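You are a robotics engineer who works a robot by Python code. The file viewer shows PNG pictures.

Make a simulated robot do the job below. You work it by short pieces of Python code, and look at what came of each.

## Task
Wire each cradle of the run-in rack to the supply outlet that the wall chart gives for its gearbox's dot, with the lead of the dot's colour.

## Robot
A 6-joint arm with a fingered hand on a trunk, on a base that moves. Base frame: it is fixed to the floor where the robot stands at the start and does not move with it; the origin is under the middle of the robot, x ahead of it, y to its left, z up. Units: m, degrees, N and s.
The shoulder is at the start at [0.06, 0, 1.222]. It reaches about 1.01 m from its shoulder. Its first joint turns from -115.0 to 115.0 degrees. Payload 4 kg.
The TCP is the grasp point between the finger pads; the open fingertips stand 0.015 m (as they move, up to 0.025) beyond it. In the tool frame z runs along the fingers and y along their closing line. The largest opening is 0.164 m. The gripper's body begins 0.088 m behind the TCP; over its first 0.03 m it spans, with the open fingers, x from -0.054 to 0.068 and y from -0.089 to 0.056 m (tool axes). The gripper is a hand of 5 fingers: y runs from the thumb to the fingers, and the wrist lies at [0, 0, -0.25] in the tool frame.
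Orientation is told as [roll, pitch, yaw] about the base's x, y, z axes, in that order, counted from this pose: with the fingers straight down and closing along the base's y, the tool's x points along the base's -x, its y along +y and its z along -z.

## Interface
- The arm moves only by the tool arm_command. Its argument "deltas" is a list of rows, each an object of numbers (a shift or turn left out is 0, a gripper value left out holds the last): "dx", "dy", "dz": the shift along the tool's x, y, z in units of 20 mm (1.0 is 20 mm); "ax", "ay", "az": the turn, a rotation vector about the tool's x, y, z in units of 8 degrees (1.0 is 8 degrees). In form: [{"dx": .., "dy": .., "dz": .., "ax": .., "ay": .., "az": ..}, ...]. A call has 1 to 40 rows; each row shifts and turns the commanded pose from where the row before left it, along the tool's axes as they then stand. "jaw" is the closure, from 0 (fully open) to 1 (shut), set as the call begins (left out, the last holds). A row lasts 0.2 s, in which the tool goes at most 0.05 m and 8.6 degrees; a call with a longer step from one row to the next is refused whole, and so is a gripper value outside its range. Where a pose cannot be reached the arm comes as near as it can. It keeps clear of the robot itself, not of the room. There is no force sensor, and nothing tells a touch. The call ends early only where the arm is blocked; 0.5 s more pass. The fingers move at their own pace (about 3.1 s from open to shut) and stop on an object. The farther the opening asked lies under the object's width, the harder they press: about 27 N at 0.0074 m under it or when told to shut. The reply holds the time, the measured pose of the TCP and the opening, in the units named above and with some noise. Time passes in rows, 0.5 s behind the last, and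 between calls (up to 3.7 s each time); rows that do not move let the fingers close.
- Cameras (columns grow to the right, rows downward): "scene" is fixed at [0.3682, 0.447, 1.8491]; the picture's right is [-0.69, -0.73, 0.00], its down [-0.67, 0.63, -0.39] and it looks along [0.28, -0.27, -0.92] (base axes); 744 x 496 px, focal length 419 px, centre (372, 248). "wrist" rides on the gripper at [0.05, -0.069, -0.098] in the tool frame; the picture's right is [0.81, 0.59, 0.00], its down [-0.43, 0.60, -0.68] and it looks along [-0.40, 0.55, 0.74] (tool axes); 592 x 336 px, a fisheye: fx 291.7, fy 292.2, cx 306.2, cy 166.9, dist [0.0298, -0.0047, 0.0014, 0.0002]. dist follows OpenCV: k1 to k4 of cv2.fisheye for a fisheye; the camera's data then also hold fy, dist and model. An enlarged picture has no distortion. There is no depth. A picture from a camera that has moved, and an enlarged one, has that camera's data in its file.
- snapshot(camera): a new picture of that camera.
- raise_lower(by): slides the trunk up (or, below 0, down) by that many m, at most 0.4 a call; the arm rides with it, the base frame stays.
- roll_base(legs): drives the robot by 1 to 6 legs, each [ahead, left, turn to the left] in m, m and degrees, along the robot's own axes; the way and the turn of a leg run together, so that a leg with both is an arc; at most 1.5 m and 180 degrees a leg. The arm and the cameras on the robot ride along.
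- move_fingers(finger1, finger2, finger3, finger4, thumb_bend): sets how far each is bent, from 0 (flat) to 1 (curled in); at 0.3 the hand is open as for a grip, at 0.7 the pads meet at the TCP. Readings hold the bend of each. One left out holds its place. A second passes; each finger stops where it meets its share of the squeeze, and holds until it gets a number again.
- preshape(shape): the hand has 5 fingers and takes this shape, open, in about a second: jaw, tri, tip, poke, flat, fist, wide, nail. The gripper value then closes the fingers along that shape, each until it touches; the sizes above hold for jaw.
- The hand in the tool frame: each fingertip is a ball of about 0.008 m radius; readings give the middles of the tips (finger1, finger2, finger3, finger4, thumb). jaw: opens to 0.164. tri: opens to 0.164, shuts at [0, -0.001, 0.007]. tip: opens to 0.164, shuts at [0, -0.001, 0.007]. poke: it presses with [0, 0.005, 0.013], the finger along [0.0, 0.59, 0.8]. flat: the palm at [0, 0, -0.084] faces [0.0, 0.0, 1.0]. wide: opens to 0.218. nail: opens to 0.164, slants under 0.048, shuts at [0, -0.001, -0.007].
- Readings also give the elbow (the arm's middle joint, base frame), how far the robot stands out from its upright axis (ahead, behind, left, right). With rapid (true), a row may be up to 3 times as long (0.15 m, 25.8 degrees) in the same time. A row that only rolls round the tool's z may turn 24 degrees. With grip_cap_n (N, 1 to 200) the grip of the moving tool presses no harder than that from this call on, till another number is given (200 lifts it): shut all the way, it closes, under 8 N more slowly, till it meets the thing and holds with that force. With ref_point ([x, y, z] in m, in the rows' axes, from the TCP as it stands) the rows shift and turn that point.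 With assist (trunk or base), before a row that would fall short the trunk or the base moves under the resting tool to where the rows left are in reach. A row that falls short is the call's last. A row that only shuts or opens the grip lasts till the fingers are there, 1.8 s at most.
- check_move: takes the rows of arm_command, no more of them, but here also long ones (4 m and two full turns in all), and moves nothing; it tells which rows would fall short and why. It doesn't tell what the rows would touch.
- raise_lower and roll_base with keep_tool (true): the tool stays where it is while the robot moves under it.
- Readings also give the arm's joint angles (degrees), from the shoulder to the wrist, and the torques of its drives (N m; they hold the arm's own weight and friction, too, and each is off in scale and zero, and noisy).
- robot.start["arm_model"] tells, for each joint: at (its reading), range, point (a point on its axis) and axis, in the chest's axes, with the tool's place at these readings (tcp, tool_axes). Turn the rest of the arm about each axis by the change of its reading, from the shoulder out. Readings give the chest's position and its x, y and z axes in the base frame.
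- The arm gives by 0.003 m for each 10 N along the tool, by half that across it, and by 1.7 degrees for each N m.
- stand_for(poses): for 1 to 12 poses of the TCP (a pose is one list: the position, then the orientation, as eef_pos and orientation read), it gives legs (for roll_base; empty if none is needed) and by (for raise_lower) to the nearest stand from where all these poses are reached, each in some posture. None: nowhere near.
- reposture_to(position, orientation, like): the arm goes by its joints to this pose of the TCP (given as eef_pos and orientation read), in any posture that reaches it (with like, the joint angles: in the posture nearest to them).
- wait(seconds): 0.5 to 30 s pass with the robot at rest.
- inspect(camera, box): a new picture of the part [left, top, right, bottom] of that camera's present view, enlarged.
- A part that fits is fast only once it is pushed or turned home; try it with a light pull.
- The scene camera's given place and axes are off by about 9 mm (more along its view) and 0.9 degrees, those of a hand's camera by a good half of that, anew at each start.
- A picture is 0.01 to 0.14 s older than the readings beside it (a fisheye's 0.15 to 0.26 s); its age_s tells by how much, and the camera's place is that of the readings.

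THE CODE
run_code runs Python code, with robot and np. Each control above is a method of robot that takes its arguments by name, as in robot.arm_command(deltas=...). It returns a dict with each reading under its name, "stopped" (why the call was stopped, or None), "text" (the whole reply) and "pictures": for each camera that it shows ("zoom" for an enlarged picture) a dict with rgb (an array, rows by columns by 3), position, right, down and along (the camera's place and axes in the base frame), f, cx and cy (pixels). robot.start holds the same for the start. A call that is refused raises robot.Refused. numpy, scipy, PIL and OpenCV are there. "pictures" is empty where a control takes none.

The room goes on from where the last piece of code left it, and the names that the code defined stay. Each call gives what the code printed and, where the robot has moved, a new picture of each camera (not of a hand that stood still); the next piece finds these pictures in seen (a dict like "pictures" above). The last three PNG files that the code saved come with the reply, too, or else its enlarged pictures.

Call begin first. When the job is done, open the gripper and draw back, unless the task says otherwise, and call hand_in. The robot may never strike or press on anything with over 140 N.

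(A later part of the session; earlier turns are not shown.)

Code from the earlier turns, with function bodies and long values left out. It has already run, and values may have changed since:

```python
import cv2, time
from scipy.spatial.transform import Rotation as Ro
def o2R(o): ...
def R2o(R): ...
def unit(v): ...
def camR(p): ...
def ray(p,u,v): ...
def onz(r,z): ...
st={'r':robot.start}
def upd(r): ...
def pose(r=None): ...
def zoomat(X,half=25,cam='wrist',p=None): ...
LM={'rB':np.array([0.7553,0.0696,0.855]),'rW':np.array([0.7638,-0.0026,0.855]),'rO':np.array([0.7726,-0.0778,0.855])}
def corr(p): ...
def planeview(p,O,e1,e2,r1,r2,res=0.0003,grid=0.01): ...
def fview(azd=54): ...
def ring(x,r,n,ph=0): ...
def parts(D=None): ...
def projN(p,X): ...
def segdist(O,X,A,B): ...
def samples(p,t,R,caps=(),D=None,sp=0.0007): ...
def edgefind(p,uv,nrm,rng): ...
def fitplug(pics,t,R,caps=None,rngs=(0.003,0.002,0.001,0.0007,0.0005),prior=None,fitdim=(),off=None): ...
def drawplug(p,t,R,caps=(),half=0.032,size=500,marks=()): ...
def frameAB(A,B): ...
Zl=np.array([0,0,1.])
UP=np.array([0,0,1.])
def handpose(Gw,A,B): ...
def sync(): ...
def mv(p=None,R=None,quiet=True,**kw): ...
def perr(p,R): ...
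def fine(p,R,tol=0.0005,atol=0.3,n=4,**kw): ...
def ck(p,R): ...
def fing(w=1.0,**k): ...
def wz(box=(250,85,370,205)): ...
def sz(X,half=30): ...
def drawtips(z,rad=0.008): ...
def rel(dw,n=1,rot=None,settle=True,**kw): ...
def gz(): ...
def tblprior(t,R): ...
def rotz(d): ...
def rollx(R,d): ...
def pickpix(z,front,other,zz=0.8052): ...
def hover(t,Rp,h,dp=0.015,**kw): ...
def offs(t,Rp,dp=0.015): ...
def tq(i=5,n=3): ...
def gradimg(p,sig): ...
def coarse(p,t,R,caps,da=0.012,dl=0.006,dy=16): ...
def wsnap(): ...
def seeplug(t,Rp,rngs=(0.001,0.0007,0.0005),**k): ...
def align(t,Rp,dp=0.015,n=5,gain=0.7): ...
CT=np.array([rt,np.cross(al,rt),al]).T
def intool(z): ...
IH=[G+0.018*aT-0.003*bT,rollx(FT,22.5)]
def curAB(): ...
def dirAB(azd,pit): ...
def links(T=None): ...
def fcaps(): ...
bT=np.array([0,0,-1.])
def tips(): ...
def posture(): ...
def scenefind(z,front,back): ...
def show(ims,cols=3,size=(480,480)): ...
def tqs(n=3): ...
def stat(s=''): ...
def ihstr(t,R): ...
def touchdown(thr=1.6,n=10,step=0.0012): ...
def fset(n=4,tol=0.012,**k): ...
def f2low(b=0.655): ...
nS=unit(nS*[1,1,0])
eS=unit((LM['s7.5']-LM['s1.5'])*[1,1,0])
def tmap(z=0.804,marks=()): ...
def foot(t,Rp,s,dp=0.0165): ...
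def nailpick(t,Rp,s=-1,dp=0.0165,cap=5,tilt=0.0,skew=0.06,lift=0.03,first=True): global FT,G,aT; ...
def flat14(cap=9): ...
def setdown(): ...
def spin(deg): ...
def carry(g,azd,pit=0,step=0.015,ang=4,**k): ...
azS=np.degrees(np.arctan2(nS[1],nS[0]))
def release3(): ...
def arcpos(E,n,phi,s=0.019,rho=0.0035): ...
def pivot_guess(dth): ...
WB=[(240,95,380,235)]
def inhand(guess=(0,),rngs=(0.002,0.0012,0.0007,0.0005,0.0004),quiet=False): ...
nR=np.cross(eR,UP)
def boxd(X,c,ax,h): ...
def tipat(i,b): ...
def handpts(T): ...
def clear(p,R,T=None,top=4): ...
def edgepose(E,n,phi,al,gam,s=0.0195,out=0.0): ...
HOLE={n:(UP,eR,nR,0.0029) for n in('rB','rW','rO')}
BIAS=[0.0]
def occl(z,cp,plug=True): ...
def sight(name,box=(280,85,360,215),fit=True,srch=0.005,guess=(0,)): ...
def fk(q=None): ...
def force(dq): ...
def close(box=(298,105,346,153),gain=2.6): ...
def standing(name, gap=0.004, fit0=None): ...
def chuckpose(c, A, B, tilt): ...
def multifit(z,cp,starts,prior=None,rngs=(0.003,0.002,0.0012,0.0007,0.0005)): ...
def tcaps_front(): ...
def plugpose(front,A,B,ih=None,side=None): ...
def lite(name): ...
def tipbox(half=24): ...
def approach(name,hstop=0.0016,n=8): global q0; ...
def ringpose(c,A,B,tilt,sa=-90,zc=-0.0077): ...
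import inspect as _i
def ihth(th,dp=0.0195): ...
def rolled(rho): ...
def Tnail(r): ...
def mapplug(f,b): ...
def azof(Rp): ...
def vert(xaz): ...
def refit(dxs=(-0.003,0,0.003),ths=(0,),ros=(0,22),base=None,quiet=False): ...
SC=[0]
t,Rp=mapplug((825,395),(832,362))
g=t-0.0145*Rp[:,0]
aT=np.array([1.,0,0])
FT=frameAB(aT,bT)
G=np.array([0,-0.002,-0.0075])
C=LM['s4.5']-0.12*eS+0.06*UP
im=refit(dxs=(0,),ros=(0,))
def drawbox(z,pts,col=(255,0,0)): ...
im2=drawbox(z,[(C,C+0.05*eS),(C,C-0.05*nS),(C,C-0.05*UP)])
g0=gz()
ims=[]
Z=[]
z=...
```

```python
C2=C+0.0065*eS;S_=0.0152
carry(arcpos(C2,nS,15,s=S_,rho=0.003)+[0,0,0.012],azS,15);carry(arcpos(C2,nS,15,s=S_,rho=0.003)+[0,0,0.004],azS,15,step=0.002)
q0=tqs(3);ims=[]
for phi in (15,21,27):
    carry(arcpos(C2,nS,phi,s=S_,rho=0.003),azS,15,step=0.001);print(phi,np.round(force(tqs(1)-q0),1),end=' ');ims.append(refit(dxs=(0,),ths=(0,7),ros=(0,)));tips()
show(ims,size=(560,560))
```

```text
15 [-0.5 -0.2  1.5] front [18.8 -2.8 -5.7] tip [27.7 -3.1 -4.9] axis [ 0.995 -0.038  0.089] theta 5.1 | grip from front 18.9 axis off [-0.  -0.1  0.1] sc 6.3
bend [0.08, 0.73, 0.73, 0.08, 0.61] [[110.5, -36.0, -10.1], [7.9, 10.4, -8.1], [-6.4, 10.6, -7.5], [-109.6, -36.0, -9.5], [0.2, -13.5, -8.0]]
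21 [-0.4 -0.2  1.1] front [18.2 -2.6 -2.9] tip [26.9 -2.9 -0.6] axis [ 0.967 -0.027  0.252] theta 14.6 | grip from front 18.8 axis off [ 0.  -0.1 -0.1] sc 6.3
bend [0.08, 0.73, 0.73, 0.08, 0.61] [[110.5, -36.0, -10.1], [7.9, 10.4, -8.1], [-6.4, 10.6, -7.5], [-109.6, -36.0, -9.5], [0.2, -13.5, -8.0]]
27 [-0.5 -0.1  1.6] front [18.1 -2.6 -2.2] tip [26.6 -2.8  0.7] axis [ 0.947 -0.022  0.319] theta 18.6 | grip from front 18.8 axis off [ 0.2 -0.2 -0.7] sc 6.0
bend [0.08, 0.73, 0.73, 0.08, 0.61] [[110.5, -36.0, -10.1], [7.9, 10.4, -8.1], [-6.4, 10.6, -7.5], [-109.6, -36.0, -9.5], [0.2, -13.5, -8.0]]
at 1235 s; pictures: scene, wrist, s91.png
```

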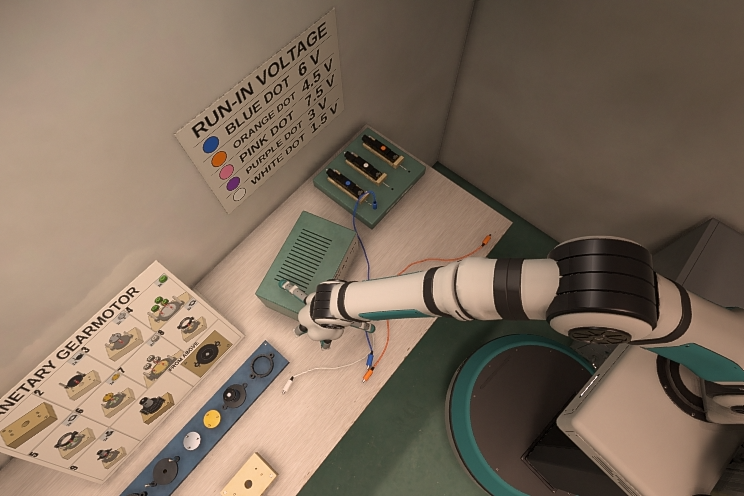

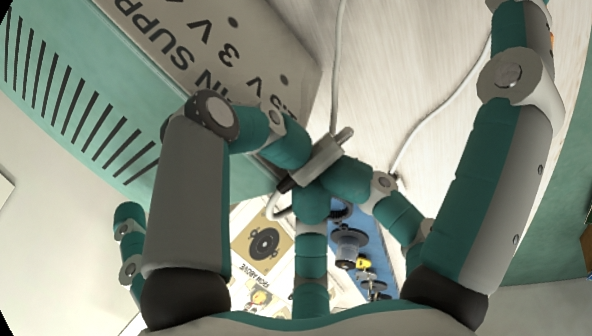

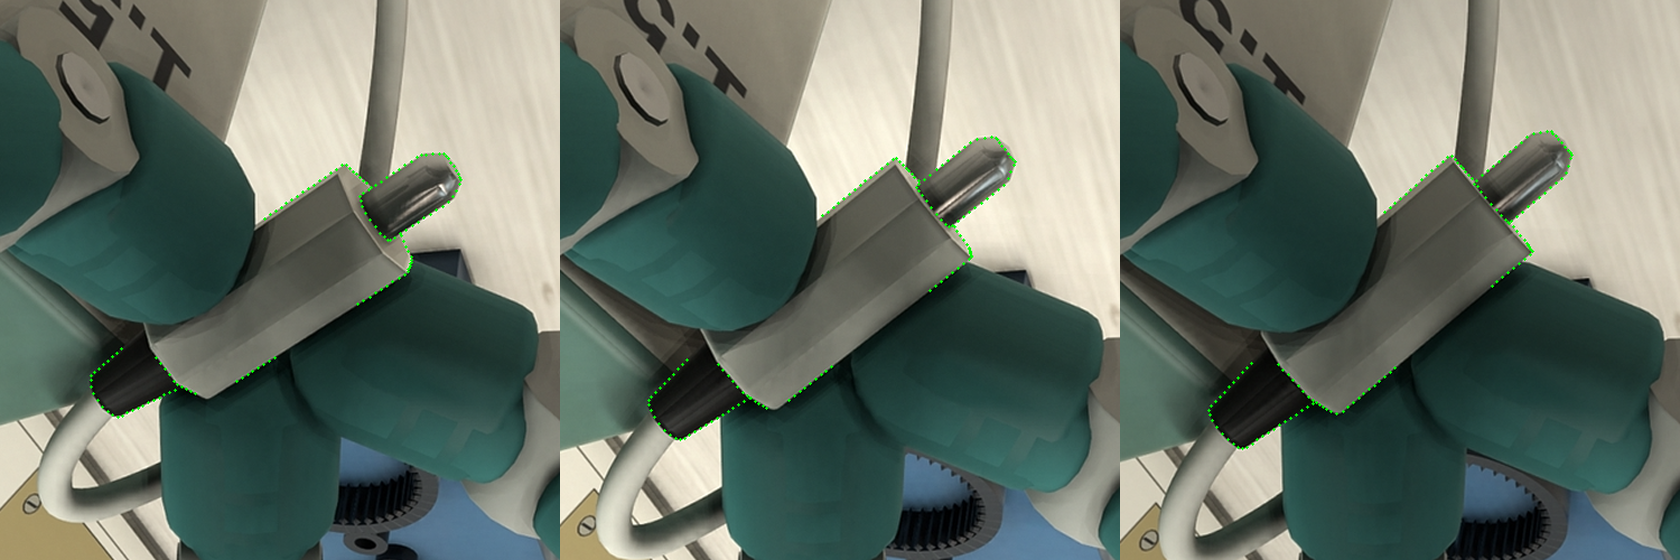

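```python
def offax():
    a=IH[1][:,0];d=IH[0]-G;return d-(d@a)*a
def theta(): return np.degrees(np.arcsin(IH[1][2,0]))
ims=[]
for phi in (33,39,45,51,57,62):
    carry(arcpos(C2,nS,phi,s=S_,rho=0.003),azS,15,step=0.001);f=force(tqs(1)-q0);print(phi,np.round(f,1),end=' ');ims.append(refit(dxs=(0,),ths=(0,7),ros=(0,)));tips()
    if np.linalg.norm(offax())>0.0025 or SC[0]<3.5 or np.linalg.norm(f)>5: break
show(ims,size=(560,560))
```

```text
33 [-1.6 -1.   1.2] front [18.2 -2.6 -1.7] tip [26.7 -2.8  1.3] axis [ 0.94  -0.021  0.341] theta 20.0 | grip from front 19.1 axis off [ 0.3 -0.2 -0.7] sc 6.0
bend [0.08, 0.73, 0.73, 0.08, 0.61] [[110.5, -36.0, -10.1], [7.9, 10.4, -8.1], [-6.4, 10.6, -7.5], [-109.6, -36.0, -9.5], [0.2, -13.5, -8.0]]
39 [-0.6 -0.1  0.9] front [17.7 -2.8 -1. ] tip [26.  -3.1  2.4] axis [ 0.923 -0.038  0.384] theta 22.6 | grip from front 18.8 axis off [ 0.3 -0.1 -0.7] sc 6.1
bend [0.08, 0.73, 0.73, 0.08, 0.61] [[110.5, -36.0, -10.1], [7.9, 10.4, -8.1], [-6.4, 10.6, -7.5], [-109.6, -36.0, -9.5], [0.2, -13.5, -8.0]]
45 [-0.8 -0.6  0.3] front [17.1 -2.9  0.6] tip [24.8 -3.3  5.1] axis [ 0.864 -0.046  0.501] theta 30.1 | grip from front 18.8 axis off [ 0.8 -0.1 -1.4] sc 5.8
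bend [0.08, 0.73, 0.73, 0.08, 0.61] [[110.5, -36.0, -10.1], [7.9, 10.4, -8.1], [-6.4, 10.6, -7.5], [-109.6, -36.0, -9.5], [0.2, -13.5, -8.0]]
51 [-1.6 -0.5  0.6] front [16.4 -3.5  1.9] tip [23.5 -4.4  7.3] axis [ 0.794 -0.096  0.6  ] theta 36.9 | grip from front 18.8 axis off [ 1.5  0.3 -1.9] sc 5.5
bend [0.08, 0.73, 0.73, 0.08, 0.61] [[110.5, -36.0, -10.1], [7.9, 10.4, -8.1], [-6.4, 10.6, -7.5], [-109.6, -36.0, -9.5], [0.2, -13.5, -8.0]]
57 [-0.7 -0.7  0.7] front [16.2 -3.3  2. ] tip [23.3 -4.   7.5] axis [ 0.789 -0.081  0.609] theta 37.5 | grip from front 18.7 axis off [ 1.5  0.2 -1.9] sc 5.6
bend [0.08, 0.73, 0.73, 0.08, 0.61] [[110.5, -36.0, -10.1], [7.9, 10.4, -8.1], [-6.4, 10.6, -7.5], [-109.6, -36.0, -9.5], [0.2, -13.5, -8.0]]
62 [-1.2 -0.3 -0. ] front [15.2 -3.8  3.7] tip [21.7 -4.9  9.9] axis [ 0.714 -0.122  0.69 ] theta 43.6 | grip from front 18.8 axis off [ 1.8  0.5 -1.8] sc 5.2
bend [0.08, 0.73, 0.73, 0.08, 0.61] [[110.5, -36.0, -10.1], [7.9, 10.4, -8.1], [-6.4, 10.6, -7.5], [-109.6, -36.0, -9.5], [-0.1, -12.9, -8.1]]
at 1247 s; pictures: scene, wrist, s92.png
```

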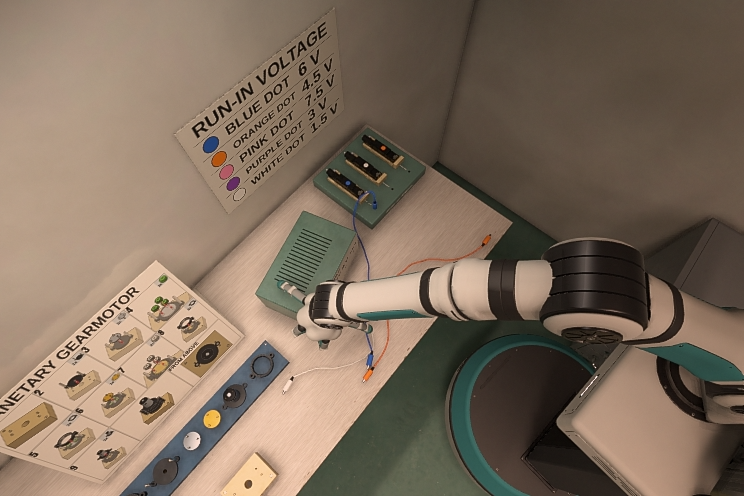

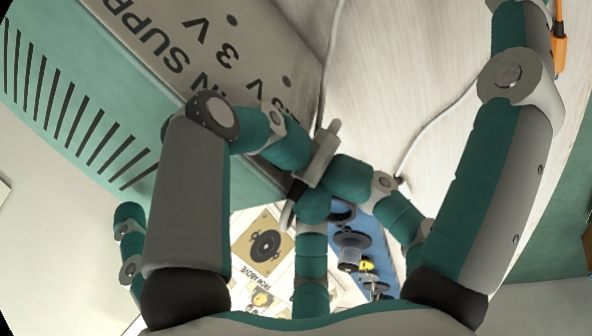

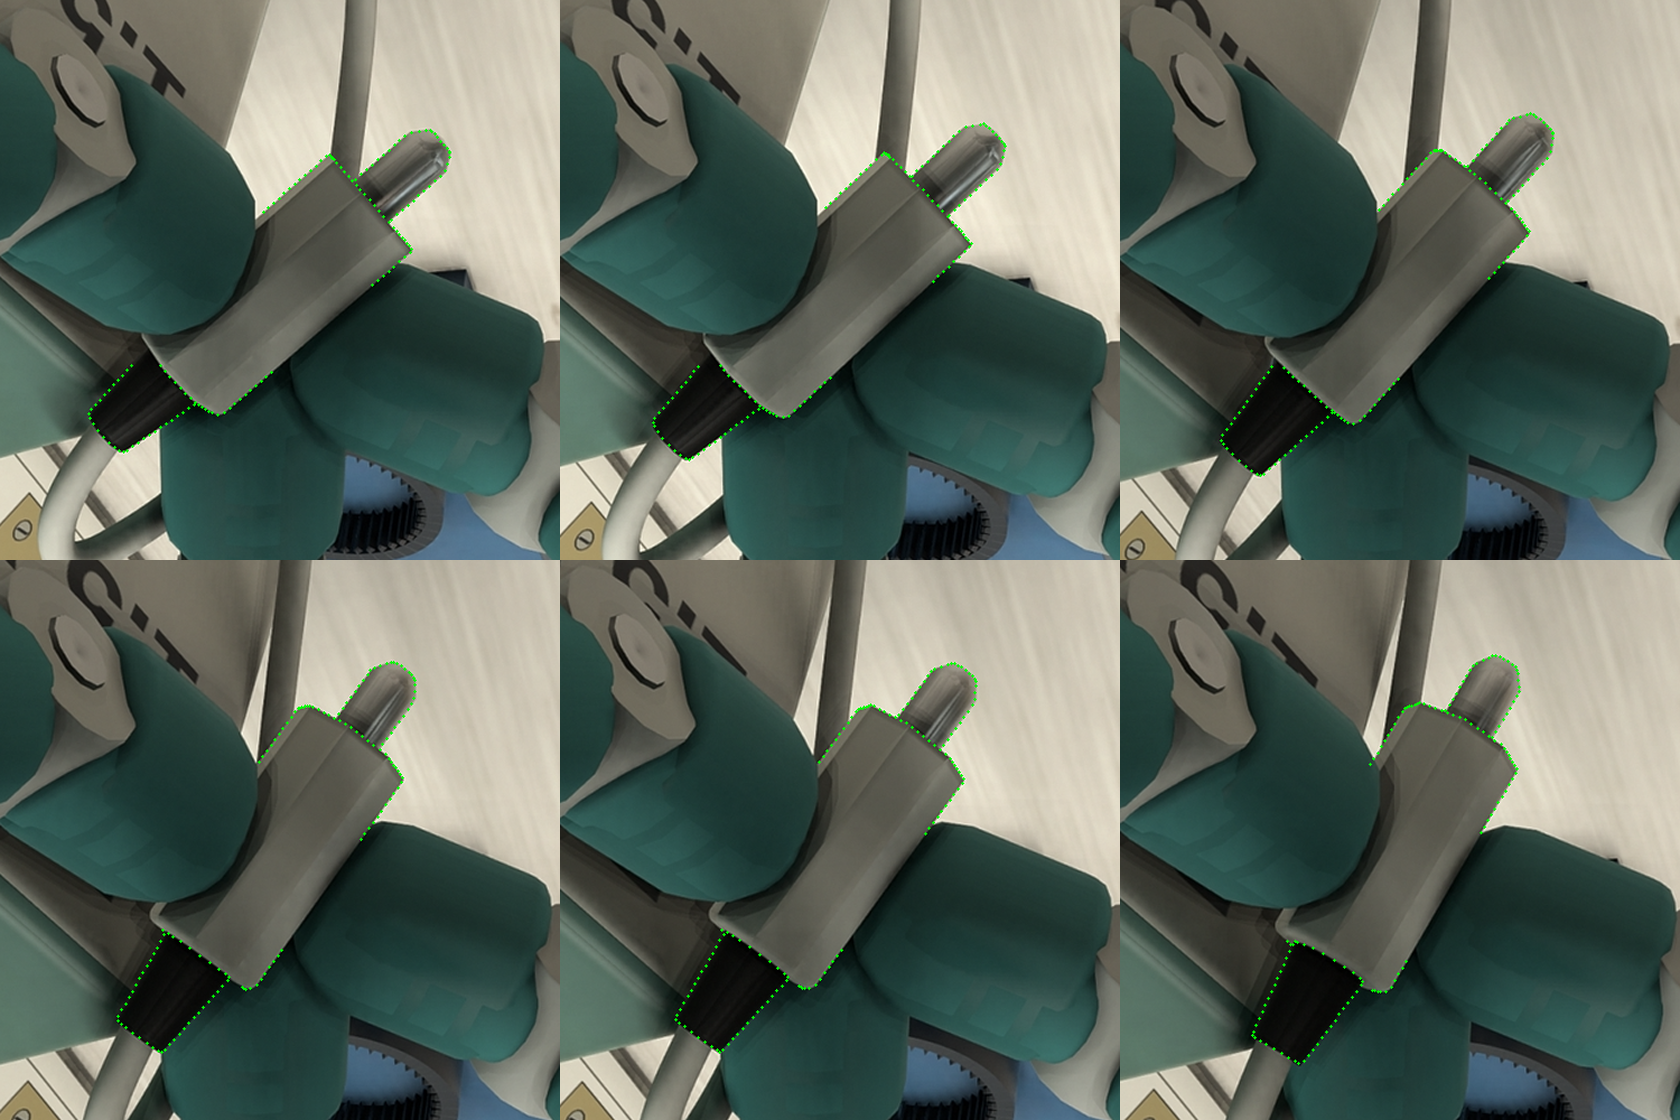

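```python
rel(0.008*nS,4);rel([0,0,0.03]+0.01*nS,5);im0=refit(dxs=(0,),ros=(0,))
def virt(th):
    a=IH[1][:,0];h=unit(a*[1,1,0]);return h,np.cos(np.radians(th))*h+np.sin(np.radians(th))*Zl
def vault(name,gam,B,h):
    # hand pose: axis of the hole at `gam` in the hand, pin tip h above the hole
    hd,m=virt(gam);n=HOLE[name][0];R=frameAB(-n,B)@frameAB(m,hd).T
    return LM[name]+(BIAS[0]+h)*n-R@(IH[0]+0.009*IH[1][:,0]),R
T=np.array(st['r']['fingertips'])
for b in (0.35,0.42,0.48):
    T[0]=tipat(0,b);print(b,clear(*vault('rW',62,nR,-0.004),T,6))
p,R=vault('rW',62,nR,0.03);print(ck(p,R))
p0,R0=pose();mv([0.57,0.22,0.95],R0,step=0.015,ang=4);fset(8,finger1=0.42)
mv([0.68,0.03,0.95],R,step=0.015,ang=4);mv(p,R,step=0.01);upd(robot.wait(seconds=0.5));print(st['r']['joint angles'])
im=refit(dxs=(0,),ros=(0,));show([im0,im],cols=2,size=(600,600))
```

```text
front [15.7 -3.8  3. ] tip [22.6 -4.8  8.8] axis [ 0.759 -0.112  0.642] theta 39.9 | grip from front 18.9 axis off [ 1.4  0.3 -1.6] sc 6.3
0.35 [('f3-cradlerW', -3.1), ('f1-table', -2.0), ('f2-rack', 8.8), ('f1-rack', 11.2), ('th-cradlerW', 11.7), ('th-rack', 11.8)]
0.42 [('f3-cradlerW', -3.1), ('f1-rack', -1.3), ('f1-table', 4.6), ('f2-rack', 8.8), ('th-cradlerW', 11.7), ('th-rack', 11.8)]
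0.48 [('f1-rack', -12.0), ('f3-cradlerW', -3.1), ('f2-rack', 8.8), ('f1-table', 10.3), ('th-cradlerW', 11.7), ('th-rack', 11.8)]
every row is in reach
[7.4, 63.8, 0.0, 71.8, 7.9, 28.6, -77.6]
front [16.2 -5.   1.4] tip [23.5 -6.2  6.6] axis [ 0.812 -0.129  0.57 ] theta 34.7 | grip from front 18.6 axis off [ 1.1 -0.6 -1.7] sc 2.1
at 1271 s; pictures: scene, wrist, s93.png
```

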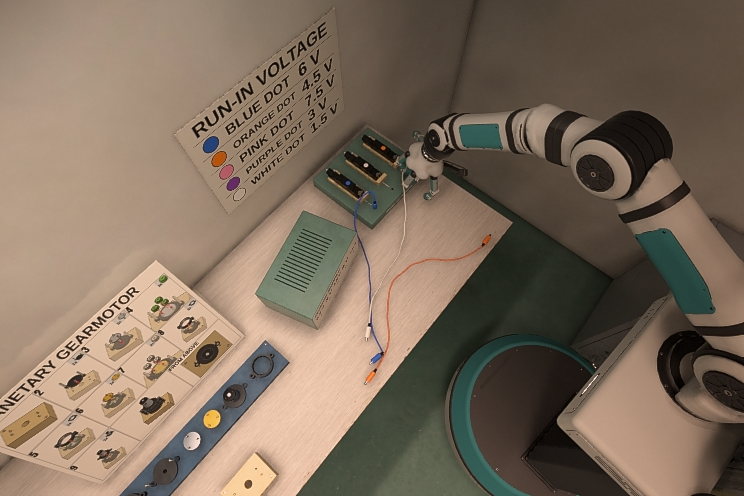

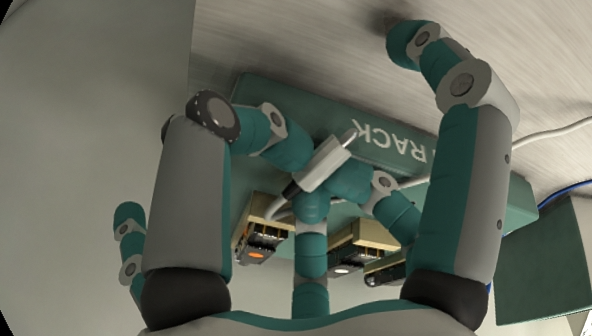

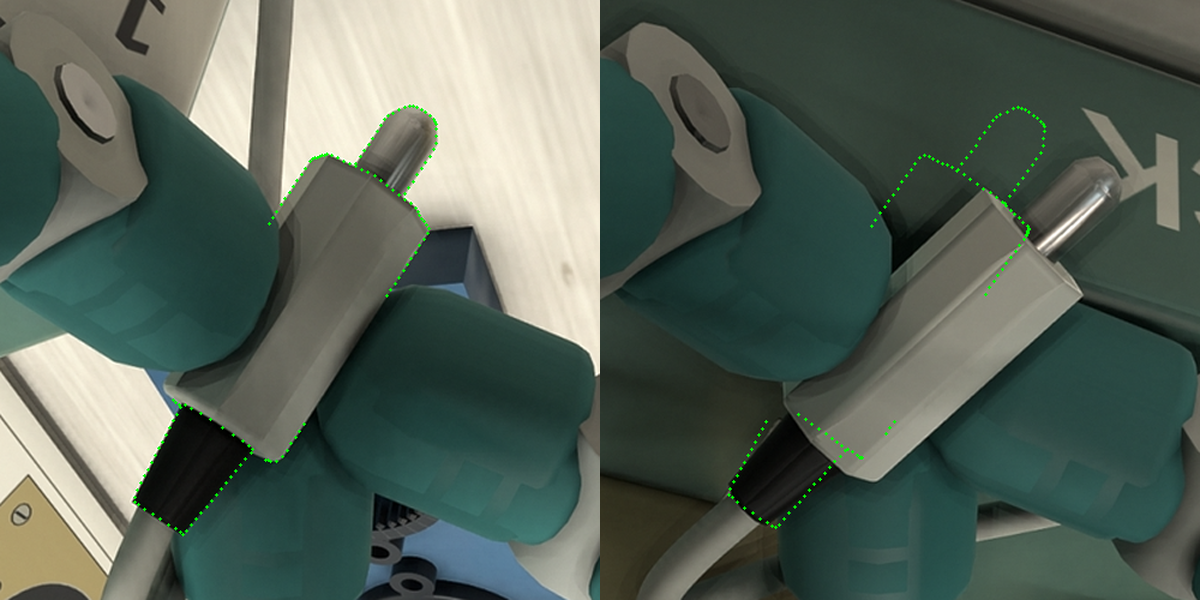

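```python
im=refit(dxs=(0,),ths=(-8,-14,-20),ros=(0,22));tips();pp,RR=pose();print(pp,p,R2o(RR),R2o(R),RR[:,2],RR[:,0],pp+RR@IH[0]);print(clear(pp,RR,top=6));print(st['r']['text'][:600]);show([im],size=(600,600))
```

```text
front [20.6 -4.1 -6.7] tip [29.  -5.1 -3.8] axis [ 0.941 -0.109  0.32 ] theta 18.7 | grip from front 19.8 axis off [ 1.9  0.  -5.5] sc 4.5
bend [0.41, 0.73, 0.73, 0.08, 0.61] [[64.6, -20.9, 7.5], [7.9, 10.4, -8.1], [-7.2, 11.0, -7.6], [-109.6, -36.0, -9.5], [-0.5, -12.9, -9.3]]
[ 0.7709 -0.0757  0.8408] [0.7953 0.0038 0.8864] [ 19.1322 -41.9993 -35.9725] [ 17.9971 -38.2715 -32.6379] [ 0.5218  0.0121 -0.853 ] [-0.8514  0.0695 -0.5199] [ 0.7497 -0.0785  0.8356]
[('f1-table', -11.5), ('f2-rack', -3.4), ('th-rack', 1.6), ('f3-rack', 4.8), ('f3-cradlerO', 25.9), ('f2-table', 30.6)]
time_s: 1270.7
eef_pos: [0.7709, -0.0757, 0.8408]
orientation: [8.9, -13.8, -27.2]
opening: 0.0521
shape: fingers
bend: [0.41, 0.73, 0.73, 0.08, 0.61]
fingertips: [[0.0646, -0.0209, 0.0075], [0.0079, 0.0104, -0.0081], [-0.0072, 0.011, -0.0076], [-0.1096, -0.036, -0.0095], [-0.0005, -0.0129, -0.0093]]
joint angles: [7.4, 63.8, 0.0, 71.8, 7.9, 28.6, -77.6]
joint torques: [0.25, -26.85, -0.41, -6.37, 0.13, -0.66, -0.18]
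elbow: [0.3885, -0.0433, 1.3426]
trunk travel left (down, up): [-0.75, 0.24]
robot x, y, heading: [-0.003, -0.004, 0.1]
stands out: [0.862, 0.308, 0.308, 0.308]
chest position: [0
at 1271 s; pictures: s94.png
```

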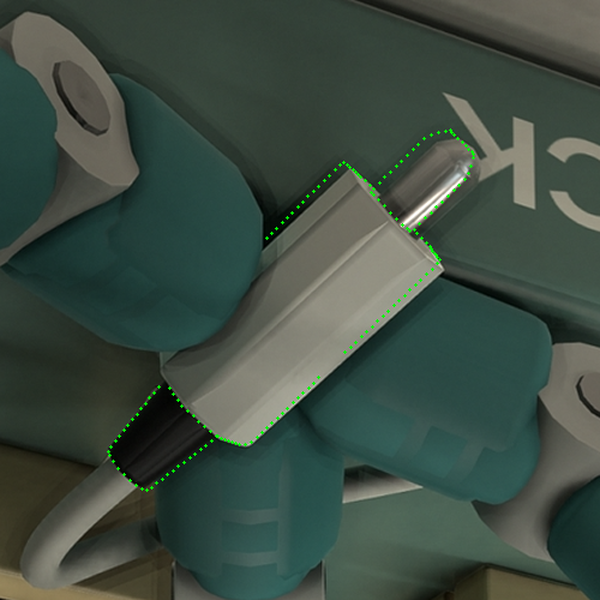

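```python
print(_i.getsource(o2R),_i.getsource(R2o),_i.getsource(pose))
R0=np.diag([-1.,1,-1])
import types
used=set()
for k,v in list(globals().items()):
    if isinstance(v,types.FunctionType) and v.__globals__ is globals():
        def walk(c):
            used.update(n for n in c.co_names if n in globals() and not callable(globals()[n]) and not isinstance(globals()[n],types.ModuleType))
            for x in c.co_consts:
                if isinstance(x,types.CodeType): walk(x)
        walk(v.__code__)
print(sorted(used))
pp,RR=pose();print(pp,R2o(RR),RR[:,2],pp+RR@IH[0],clear(pp,RR,top=8))
z=wsnap();print(np.round(camR(z)@CT.T-RR,3))
tmap()
```

```text
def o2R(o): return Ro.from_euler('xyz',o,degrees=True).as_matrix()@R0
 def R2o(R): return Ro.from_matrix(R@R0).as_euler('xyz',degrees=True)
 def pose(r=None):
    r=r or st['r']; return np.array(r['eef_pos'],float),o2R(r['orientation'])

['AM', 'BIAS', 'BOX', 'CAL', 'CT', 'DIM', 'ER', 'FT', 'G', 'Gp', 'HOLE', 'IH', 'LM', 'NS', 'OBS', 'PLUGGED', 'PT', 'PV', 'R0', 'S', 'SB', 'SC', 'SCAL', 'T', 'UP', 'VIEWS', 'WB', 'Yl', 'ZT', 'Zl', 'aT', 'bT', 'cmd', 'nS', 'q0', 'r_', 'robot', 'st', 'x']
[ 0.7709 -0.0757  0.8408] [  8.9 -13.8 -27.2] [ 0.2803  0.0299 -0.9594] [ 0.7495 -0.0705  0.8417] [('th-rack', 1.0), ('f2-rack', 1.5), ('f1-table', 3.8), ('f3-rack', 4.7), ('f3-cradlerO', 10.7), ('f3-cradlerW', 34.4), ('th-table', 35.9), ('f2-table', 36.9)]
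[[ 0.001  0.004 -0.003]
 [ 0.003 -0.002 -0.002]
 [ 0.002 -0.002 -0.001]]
at 1271 s; pictures: s95.png
```

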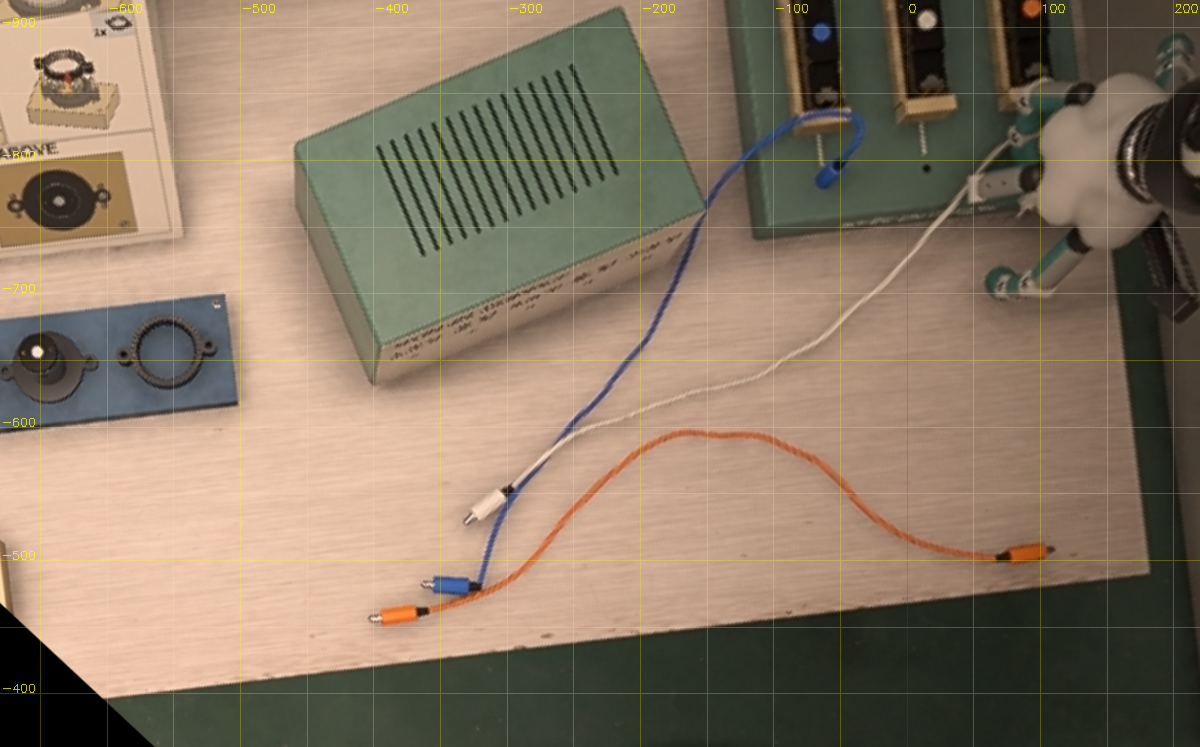

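```python
def o2R(o,_R=np.diag([-1.,1,-1])): return Ro.from_euler('xyz',o,degrees=True).as_matrix()@_R
def R2o(R,_R=np.diag([-1.,1,-1])): return Ro.from_matrix(R@_R).as_euler('xyz',degrees=True)
rel([0,0,0.012],4);rel([-0.02,0,0.03],5);stat()
im=refit(dxs=(0,0.002),ths=(0,8,16),ros=(0,22),base=(G+0.0188*aT+[0,0,-0.001],rollx(FT,22.5)));show([im,wz(WB[0])['rgb']],cols=2,size=(700,700))
```

```text
[ 0.7488 -0.0757  0.8868] [0.63, -26.99, -1.1, -6.58, 0.08, -0.4, -0.19] bend [0.41, 0.73, 0.73, 0.08, 0.61] [[64.6, -20.9, 7.5], [7.9, 10.4, -8.1], [-7.2, 11.0, -7.6], [-109.6, -36.0, -9.5], [0.4, -13.3, -8.3]]
front [20.5 -3.4 -5.8] tip [28.9 -4.1 -2.6] axis [ 0.934 -0.077  0.348] theta 20.4 | grip from front 19.9 axis off [ 1.9  0.2 -5.2] sc 4.6
at 1274 s; pictures: scene, wrist, s96.png
```

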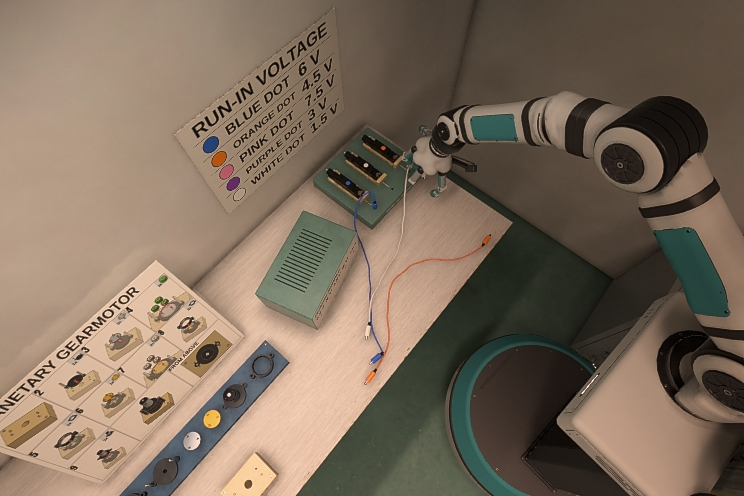

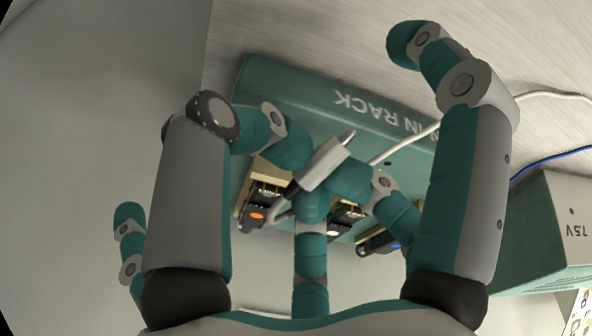

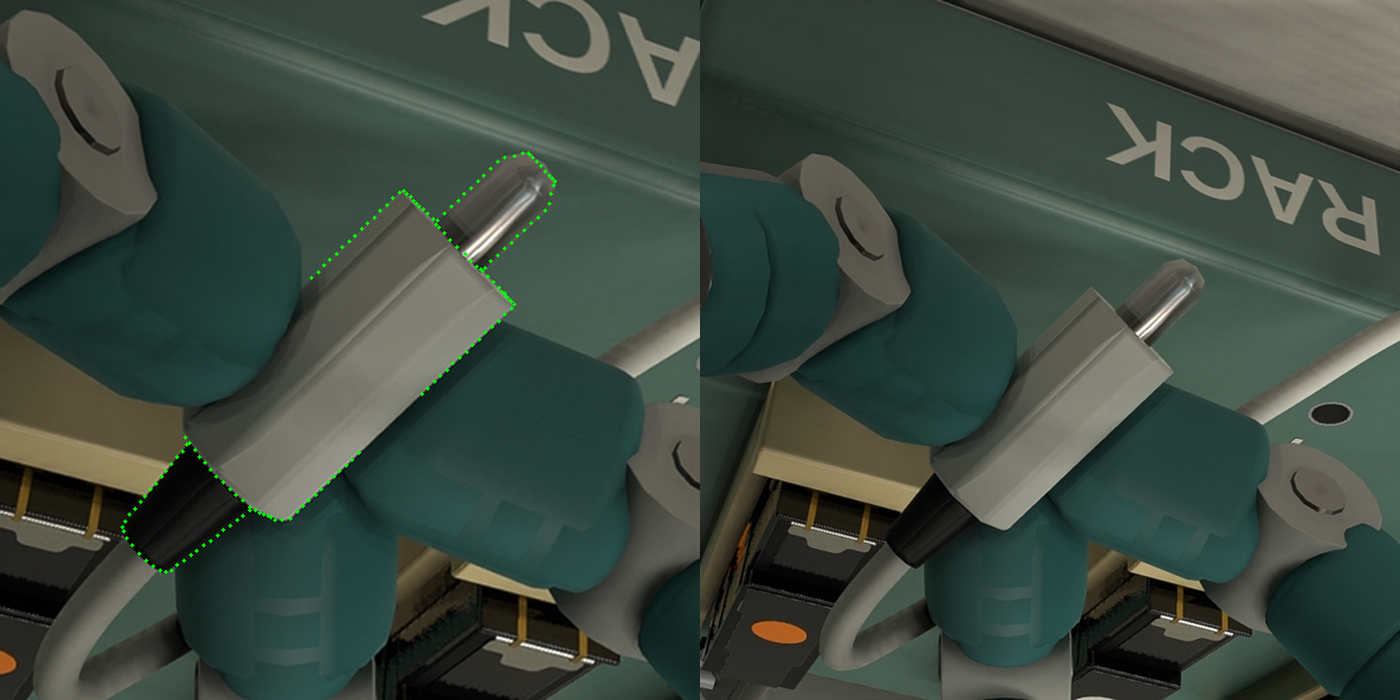

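```python
pp,RR=pose();mv([0.66,-0.03,0.89],RR,step=0.01);fset(8,finger1=0.0);tips()
carry([0.625,0.0,0.85],-140,0);carry([0.625,0.0,0.8115],-140,0,step=0.005);pp,RR=pose();tw=(pp+RR@IH[0],RR@IH[1])
upd(robot.arm_command(deltas=[{}]*3,jaw=0.86,grip_cap_n=200));upd(robot.arm_command(deltas=[{}]*5,jaw=0.8));ims=[wz((230,70,400,240))['rgb']]
rel([0,0,0.028],4);upd(robot.arm_command(deltas=[{}]*4,jaw=0.7));ims.append(wz((230,70,400,240))['rgb']);show(ims,cols=2,size=(600,600))
```

```text
bend [0.09, 0.73, 0.73, 0.08, 0.61] [[109.6, -36.1, -9.4], [7.9, 10.4, -8.1], [-7.2, 11.0, -7.6], [-109.6, -36.0, -9.5], [0.4, -13.3, -8.3]]
at 1298 s; pictures: scene, wrist, s97.png
```

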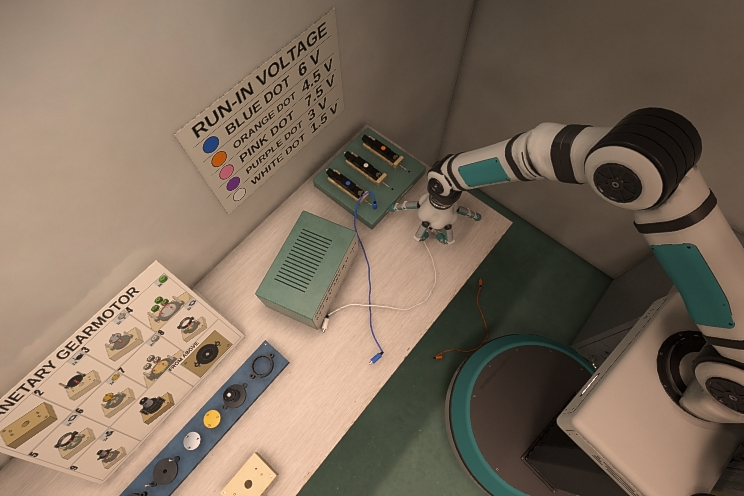

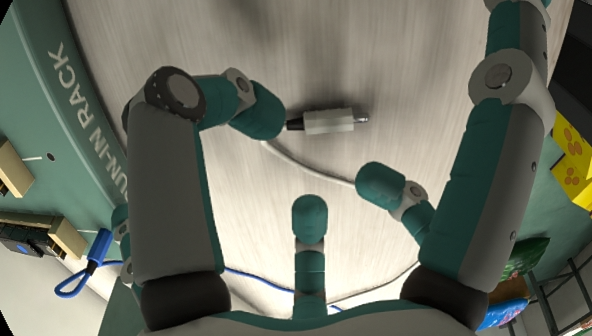

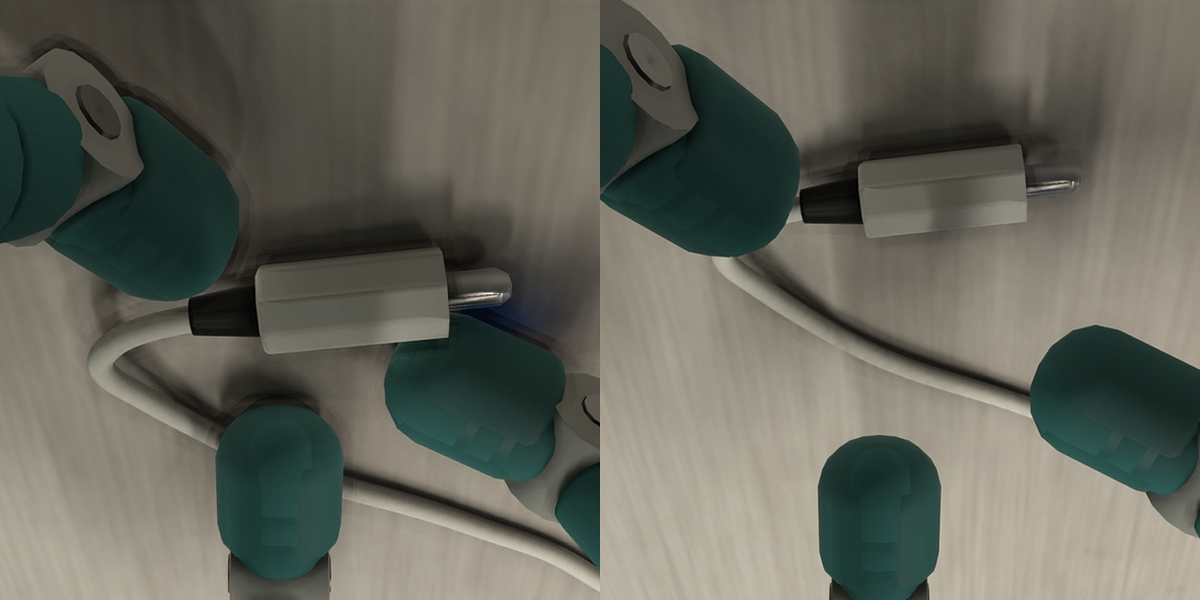

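```python
rel([0,0,0.08],4);carry([0.66,-0.16,1.0],-140,0)
tmap()
zs=robot.inspect(camera='scene',box=[410,260,530,380])['pictures']['zoom'];print(zs['rgb'].shape);show([zs['rgb']],size=(zs['rgb'].shape[0],)*2)
print(st['r']['text'])
```

```text
(496, 744, 3)
time_s: 1303.3
eef_pos: [0.658, -0.1608, 0.991]
orientation: [-0.1, 0.3, 40.2]
opening: 0.0496
shape: nail
bend: [0.0, 0.62, 0.62, 0.0, 0.52]
fingertips: [[0.1128, -0.037, -0.0116], [0.0193, 0.0262, -0.0067], [-0.0188, 0.0263, -0.0069], [-0.1123, -0.037, -0.0105], [-0.0004, -0.0335, -0.0053]]
joint angles: [15.0, 43.1, 0.0, 83.6, -0.3, 53.3, -145.0]
joint torques: [0.67, -25.49, -0.66, -6.62, 0.06, -0.11, -0.19]
elbow: [0.3197, -0.0721, 1.454]
trunk travel left (down, up): [-0.75, 0.24]
robot x, y, heading: [-0.003, -0.004, 0.1]
stands out: [0.781, 0.308, 0.308, 0.308]
chest position: [0.002, 0.0018, 1.2217]
chest axes: [[1.0, 0.0, -0.002], [0.0, 1.0, -0.0002], [0.002, 0.0002, 1.0]]
at 1303 s; pictures: scene, wrist, s98.png, s99.png
```

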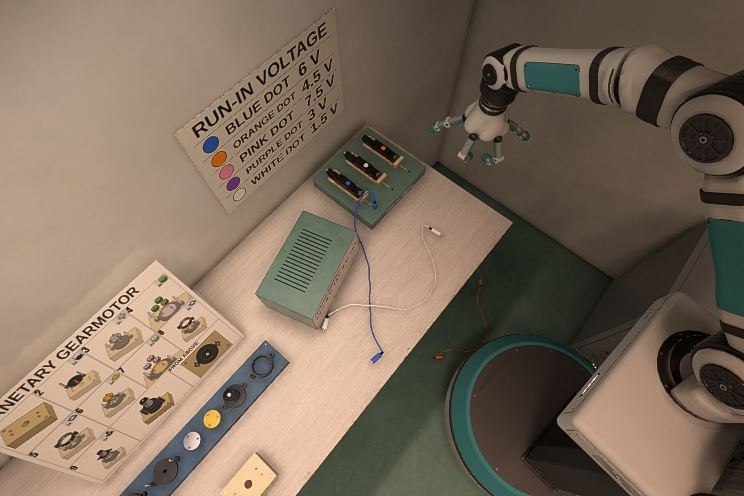

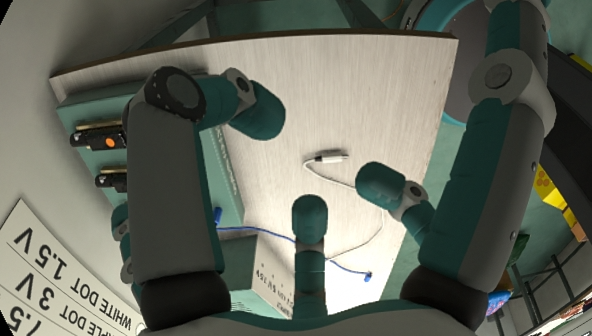

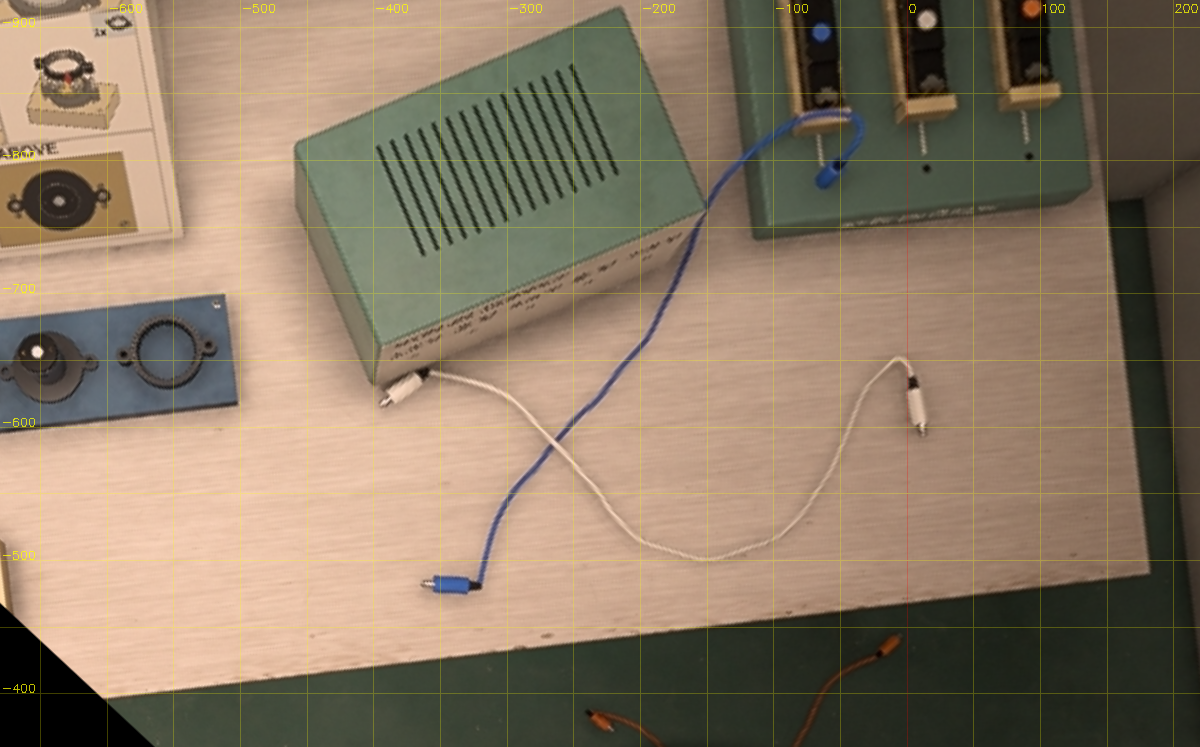

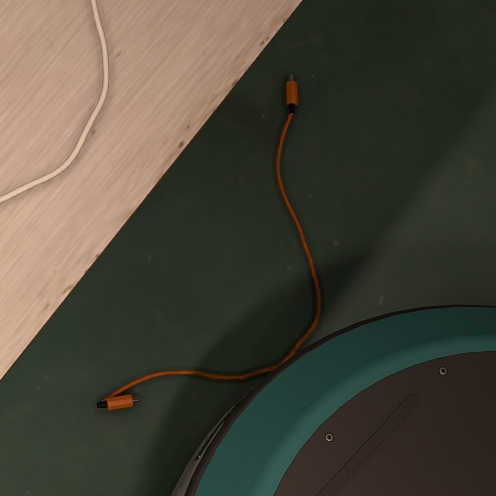

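```python
zz=corr(zs)
for nm,uv in dict(Rfront=(292+124,80),Rback=(292+124,108),Lfront=(133+124,401),Lback=(105+124,404),mid=(290+124,360)).items(): print(nm,np.round(onz(ray(zz,*uv),0.006),3))
Sx=corr(seen['scene'])
for uv in ((438,163),(613,278),(572,345),(470,185)): print('floor',uv,np.round(onz(ray(Sx,*uv),0.0),3))
t,Rp=mapplug((921,423),(915,391));print(t,azof(Rp))
aT=unit([1,-0.03,0]);FT=frameAB(aT,bT);G=np.array([0,-0.0012,-0.007]);g=t-0.0135*Rp[:,0];g[2]=0.808
print(clear(*handpose(g,Rp[:,0],UP),Tnail(0.022),7))
carry([0.62,-0.02,0.93],azof(Rp),0);WB[0]=(265,95,385,215)
ims=nailpick(t,Rp,s=+1,dp=0.0135,skew=0.03,lift=0.018);ims[1]=refit(dxs=(-0.002,0.001,0.004),base=(G+0.0135*aT,rollx(FT,22.5)));show(ims,cols=2,size=(600,600))
```

```text
Rfront [ 0.494 -0.33   0.006]
Rback [ 0.472 -0.305  0.006]
Lfront [0.374 0.054 0.006]
Lback [0.392 0.077 0.006]
mid [ 0.291 -0.096  0.006]
floor (438, 163) [ 1.068 -0.653  0.   ]
floor (613, 278) [ 0.082 -0.781  0.   ]
floor (572, 345) [ 0.026 -0.394  0.   ]
floor (470, 185) [ 0.865 -0.674  0.   ]
[ 0.6028 -0.0107  0.8052] -169.38034472384498
[('f2-table', -3.3), ('f3-table', -3.3), ('th-table', -2.8), ('f1-table', 0.7), ('f4-table', 0.7), ('f4-rack', 11.9), ('f4-cradlerW', 77.0)]
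  off [-1.3 -0.3  0.8] [ 0.6131 -0.0074  0.8213]
  off [-0.1 -1.1  0.8] [ 0.6139 -0.0056  0.8228]
  off [-1.4 -1.4  0.7] [ 0.6139 -0.0066  0.8217]
  off [ 1.6  0.6 -0.1] [ 0.6155 -0.0072  0.8233]
[ 0.6149 -0.0079  0.8118] [-0.17 -0.1   0.09  0.09  0.03 -0.02 -0.02] [-10.9, -7.2, -7.9, -11.5, -6.3]
[ 0.6134 -0.0069  0.8094] [ 0.09 -0.31 -0.03  0.19  0.04  0.01 -0.02] [-10.9, -7.2, -7.9, -11.5, -6.3]
[ 0.615  -0.007   0.8082] [-0.23 -0.31  0.14 -0.09  0.03  0.   -0.04] [-10.9, -7.2, -7.9, -11.5, -6.3]
[ 0.6151 -0.0063  0.8081] [ 0.14  0.62 -0.18  0.32 -0.16 -0.11  0.07] [-10.9, -7.2, -8.2, -11.5, -7.6]
[ 0.6155 -0.0063  0.808 ] [-0.1   2.03 -0.05  0.97 -0.01 -0.2  -0.06] [-10.9, -7.0, -8.3, -11.5, -7.9]
opening 0.0123
 [ 0.6145 -0.0078  0.8232] [0.61, -24.96, -0.88, -4.6, 0.09, -0.03, -0.2] bend [0.18, 0.73, 0.73, 0.15, 0.61] [[96.9, -31.0, 1.6], [8.4, 9.9, -8.2], [-8.4, 10.4, -7.8], [-102.6, -33.3, -1.0], [0.6, -13.9, -8.1]]
front [13.9 -0.5 -5. ] tip [22.9 -0.3 -4.8] axis [1.    0.022 0.017] theta 1.0 | pinch from front 14.0 off -1.7 sc 4.6
front [15.2 -2.1 -7.7] tip [24.2 -2.  -7.9] axis [ 1.     0.008 -0.02 ] theta -1.2 | grip from front 15.2 axis off [ 0.  -1.  -0.4] sc 4.8
at 1333 s; pictures: scene, wrist, s100.png
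```

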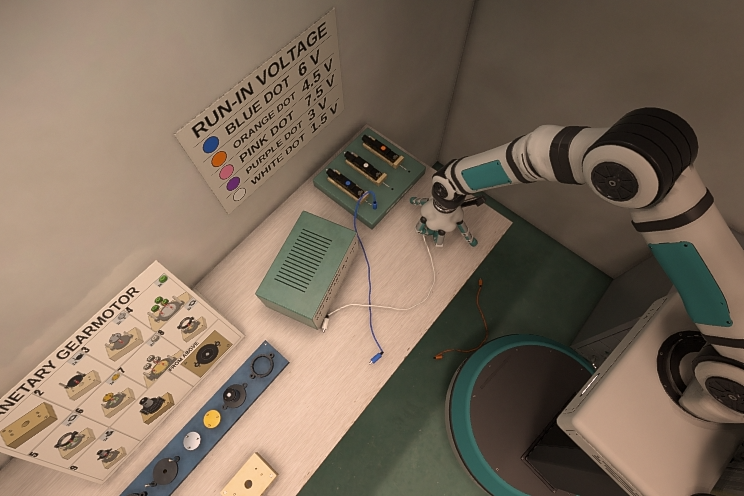

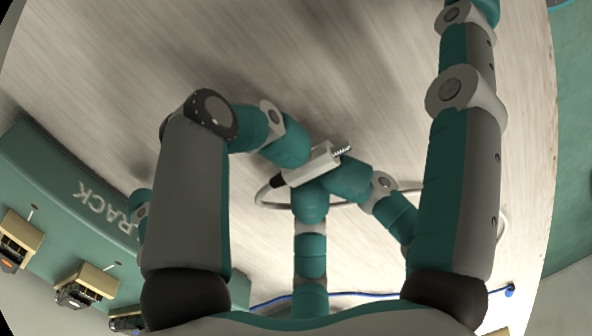

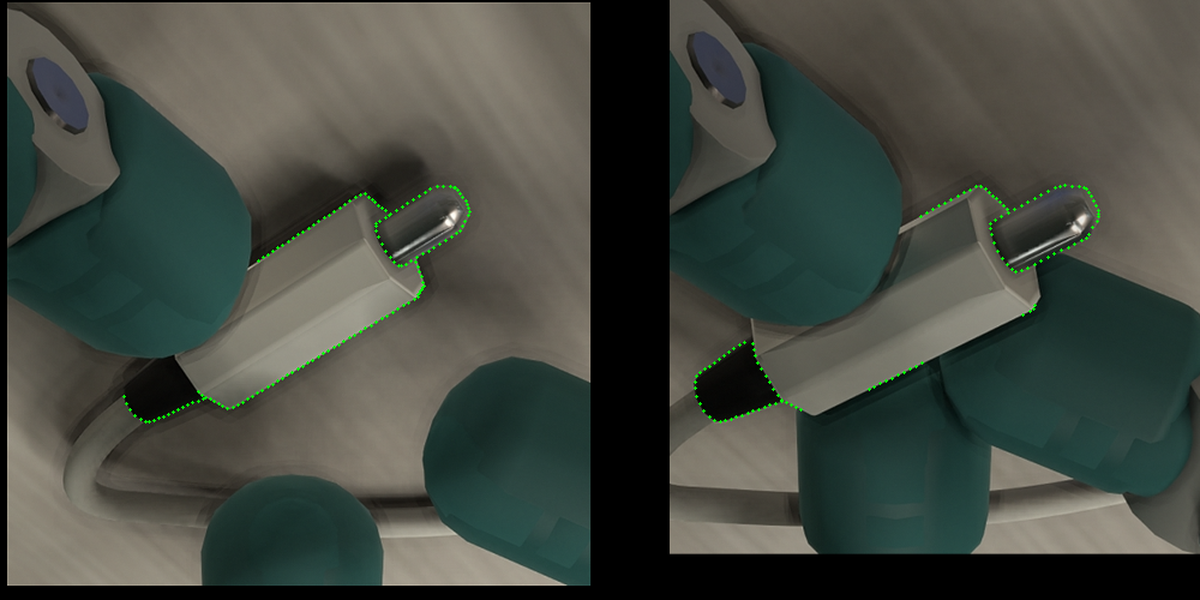

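```python
aT=np.array([1.,0,0]);FT=frameAB(aT,bT);G=np.array([0,-0.002,-0.0075]);WB[0]=(240,70,400,230)
def cornerpivot(phis,al=18,s=0.0175,lim=0.0032):
    ims=[]
    for phi in phis:
        carry(arcpos(C2,nS,phi,s=s,rho=0.003),azS,al,step=0.001);f=force(tqs(1)-q0);print(phi,np.round(f,1),st['r']['opening'],end=' ');ims.append(refit(dxs=(0,),ths=(0,7),ros=(0,)))
        if np.linalg.norm(offax())>lim or SC[0]<3.3 or np.linalg.norm(f)>5: print('stop');break
    tips();return ims
carry([0.66,0.02,0.97],-165,5);carry([0.66,0.2,1.0],azS,12);carry(arcpos(C2,nS,18,s=0.0175,rho=0.003)+[0,0,0.06],azS,18)
carry(arcpos(C2,nS,18,s=0.0175,rho=0.003)+[0,0,0.005],azS,18,step=0.006);q0=tqs(3);im=refit(dxs=(0,),ros=(0,22))
print(clear(*handpose(arcpos(C2,nS,66,s=0.0175,rho=0.003),*dirAB(azS,18))))
ims=cornerpivot((18,24,30,36,42));show([im]+ims,size=(560,560))
```

```text
front [15.2 -2.3 -7.6] tip [24.2 -2.2 -7.7] axis [ 1.     0.002 -0.017] theta -1.0 | grip from front 15.2 axis off [ 0.  -0.3  0.2] sc 6.1
[('f3-supply', -2.8), ('th-supply', 0.8), ('f4-supply', 1.0), ('f2-supply', 9.1)]
18 [-0.4 -0.5  1.2] 0.0123 front [15.2 -2.2 -5.9] tip [24.1 -2.  -4.8] axis [0.992 0.012 0.126] theta 7.2 | grip from front 15.2 axis off [ 0.  -0.3 -0.3] sc 6.3
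24 [-0.6 -0.3  0.9] 0.0123 front [15.  -2.1 -4.9] tip [23.8 -1.9 -3.1] axis [0.98  0.022 0.199] theta 11.5 | grip from front 15.2 axis off [ 0.1 -0.4 -0.4] sc 6.5
30 [-0.8  0.2  0.8] 0.0123 front [14.5 -2.3 -3.1] tip [23.  -2.3 -0.1] axis [0.944 0.004 0.329] theta 19.2 | grip from front 15.2 axis off [ 0.2 -0.4 -0.6] sc 6.4
36 [-1.  -0.7  1.1] 0.0123 front [14.4 -2.5 -2.4] tip [22.7 -2.5  1.1] axis [ 0.922 -0.004  0.386] theta 22.7 | grip from front 15.2 axis off [ 0.3 -0.4 -0.8] sc 6.3
42 [-1.3 -0.3  0.8] 0.0123 front [14.1 -2.9 -1.3] tip [22.  -3.3  2.9] axis [ 0.883 -0.04   0.468] theta 27.9 | grip from front 15.4 axis off [ 0.5 -0.3 -1. ] sc 6.3
bend [0.18, 0.73, 0.73, 0.15, 0.61] [[96.9, -31.0, 1.6], [7.0, 11.0, -7.7], [-7.5, 10.9, -7.6], [-102.6, -33.3, -1.0], [0.6, -13.9, -8.1]]
at 1359 s; pictures: scene, wrist, s101.png
```

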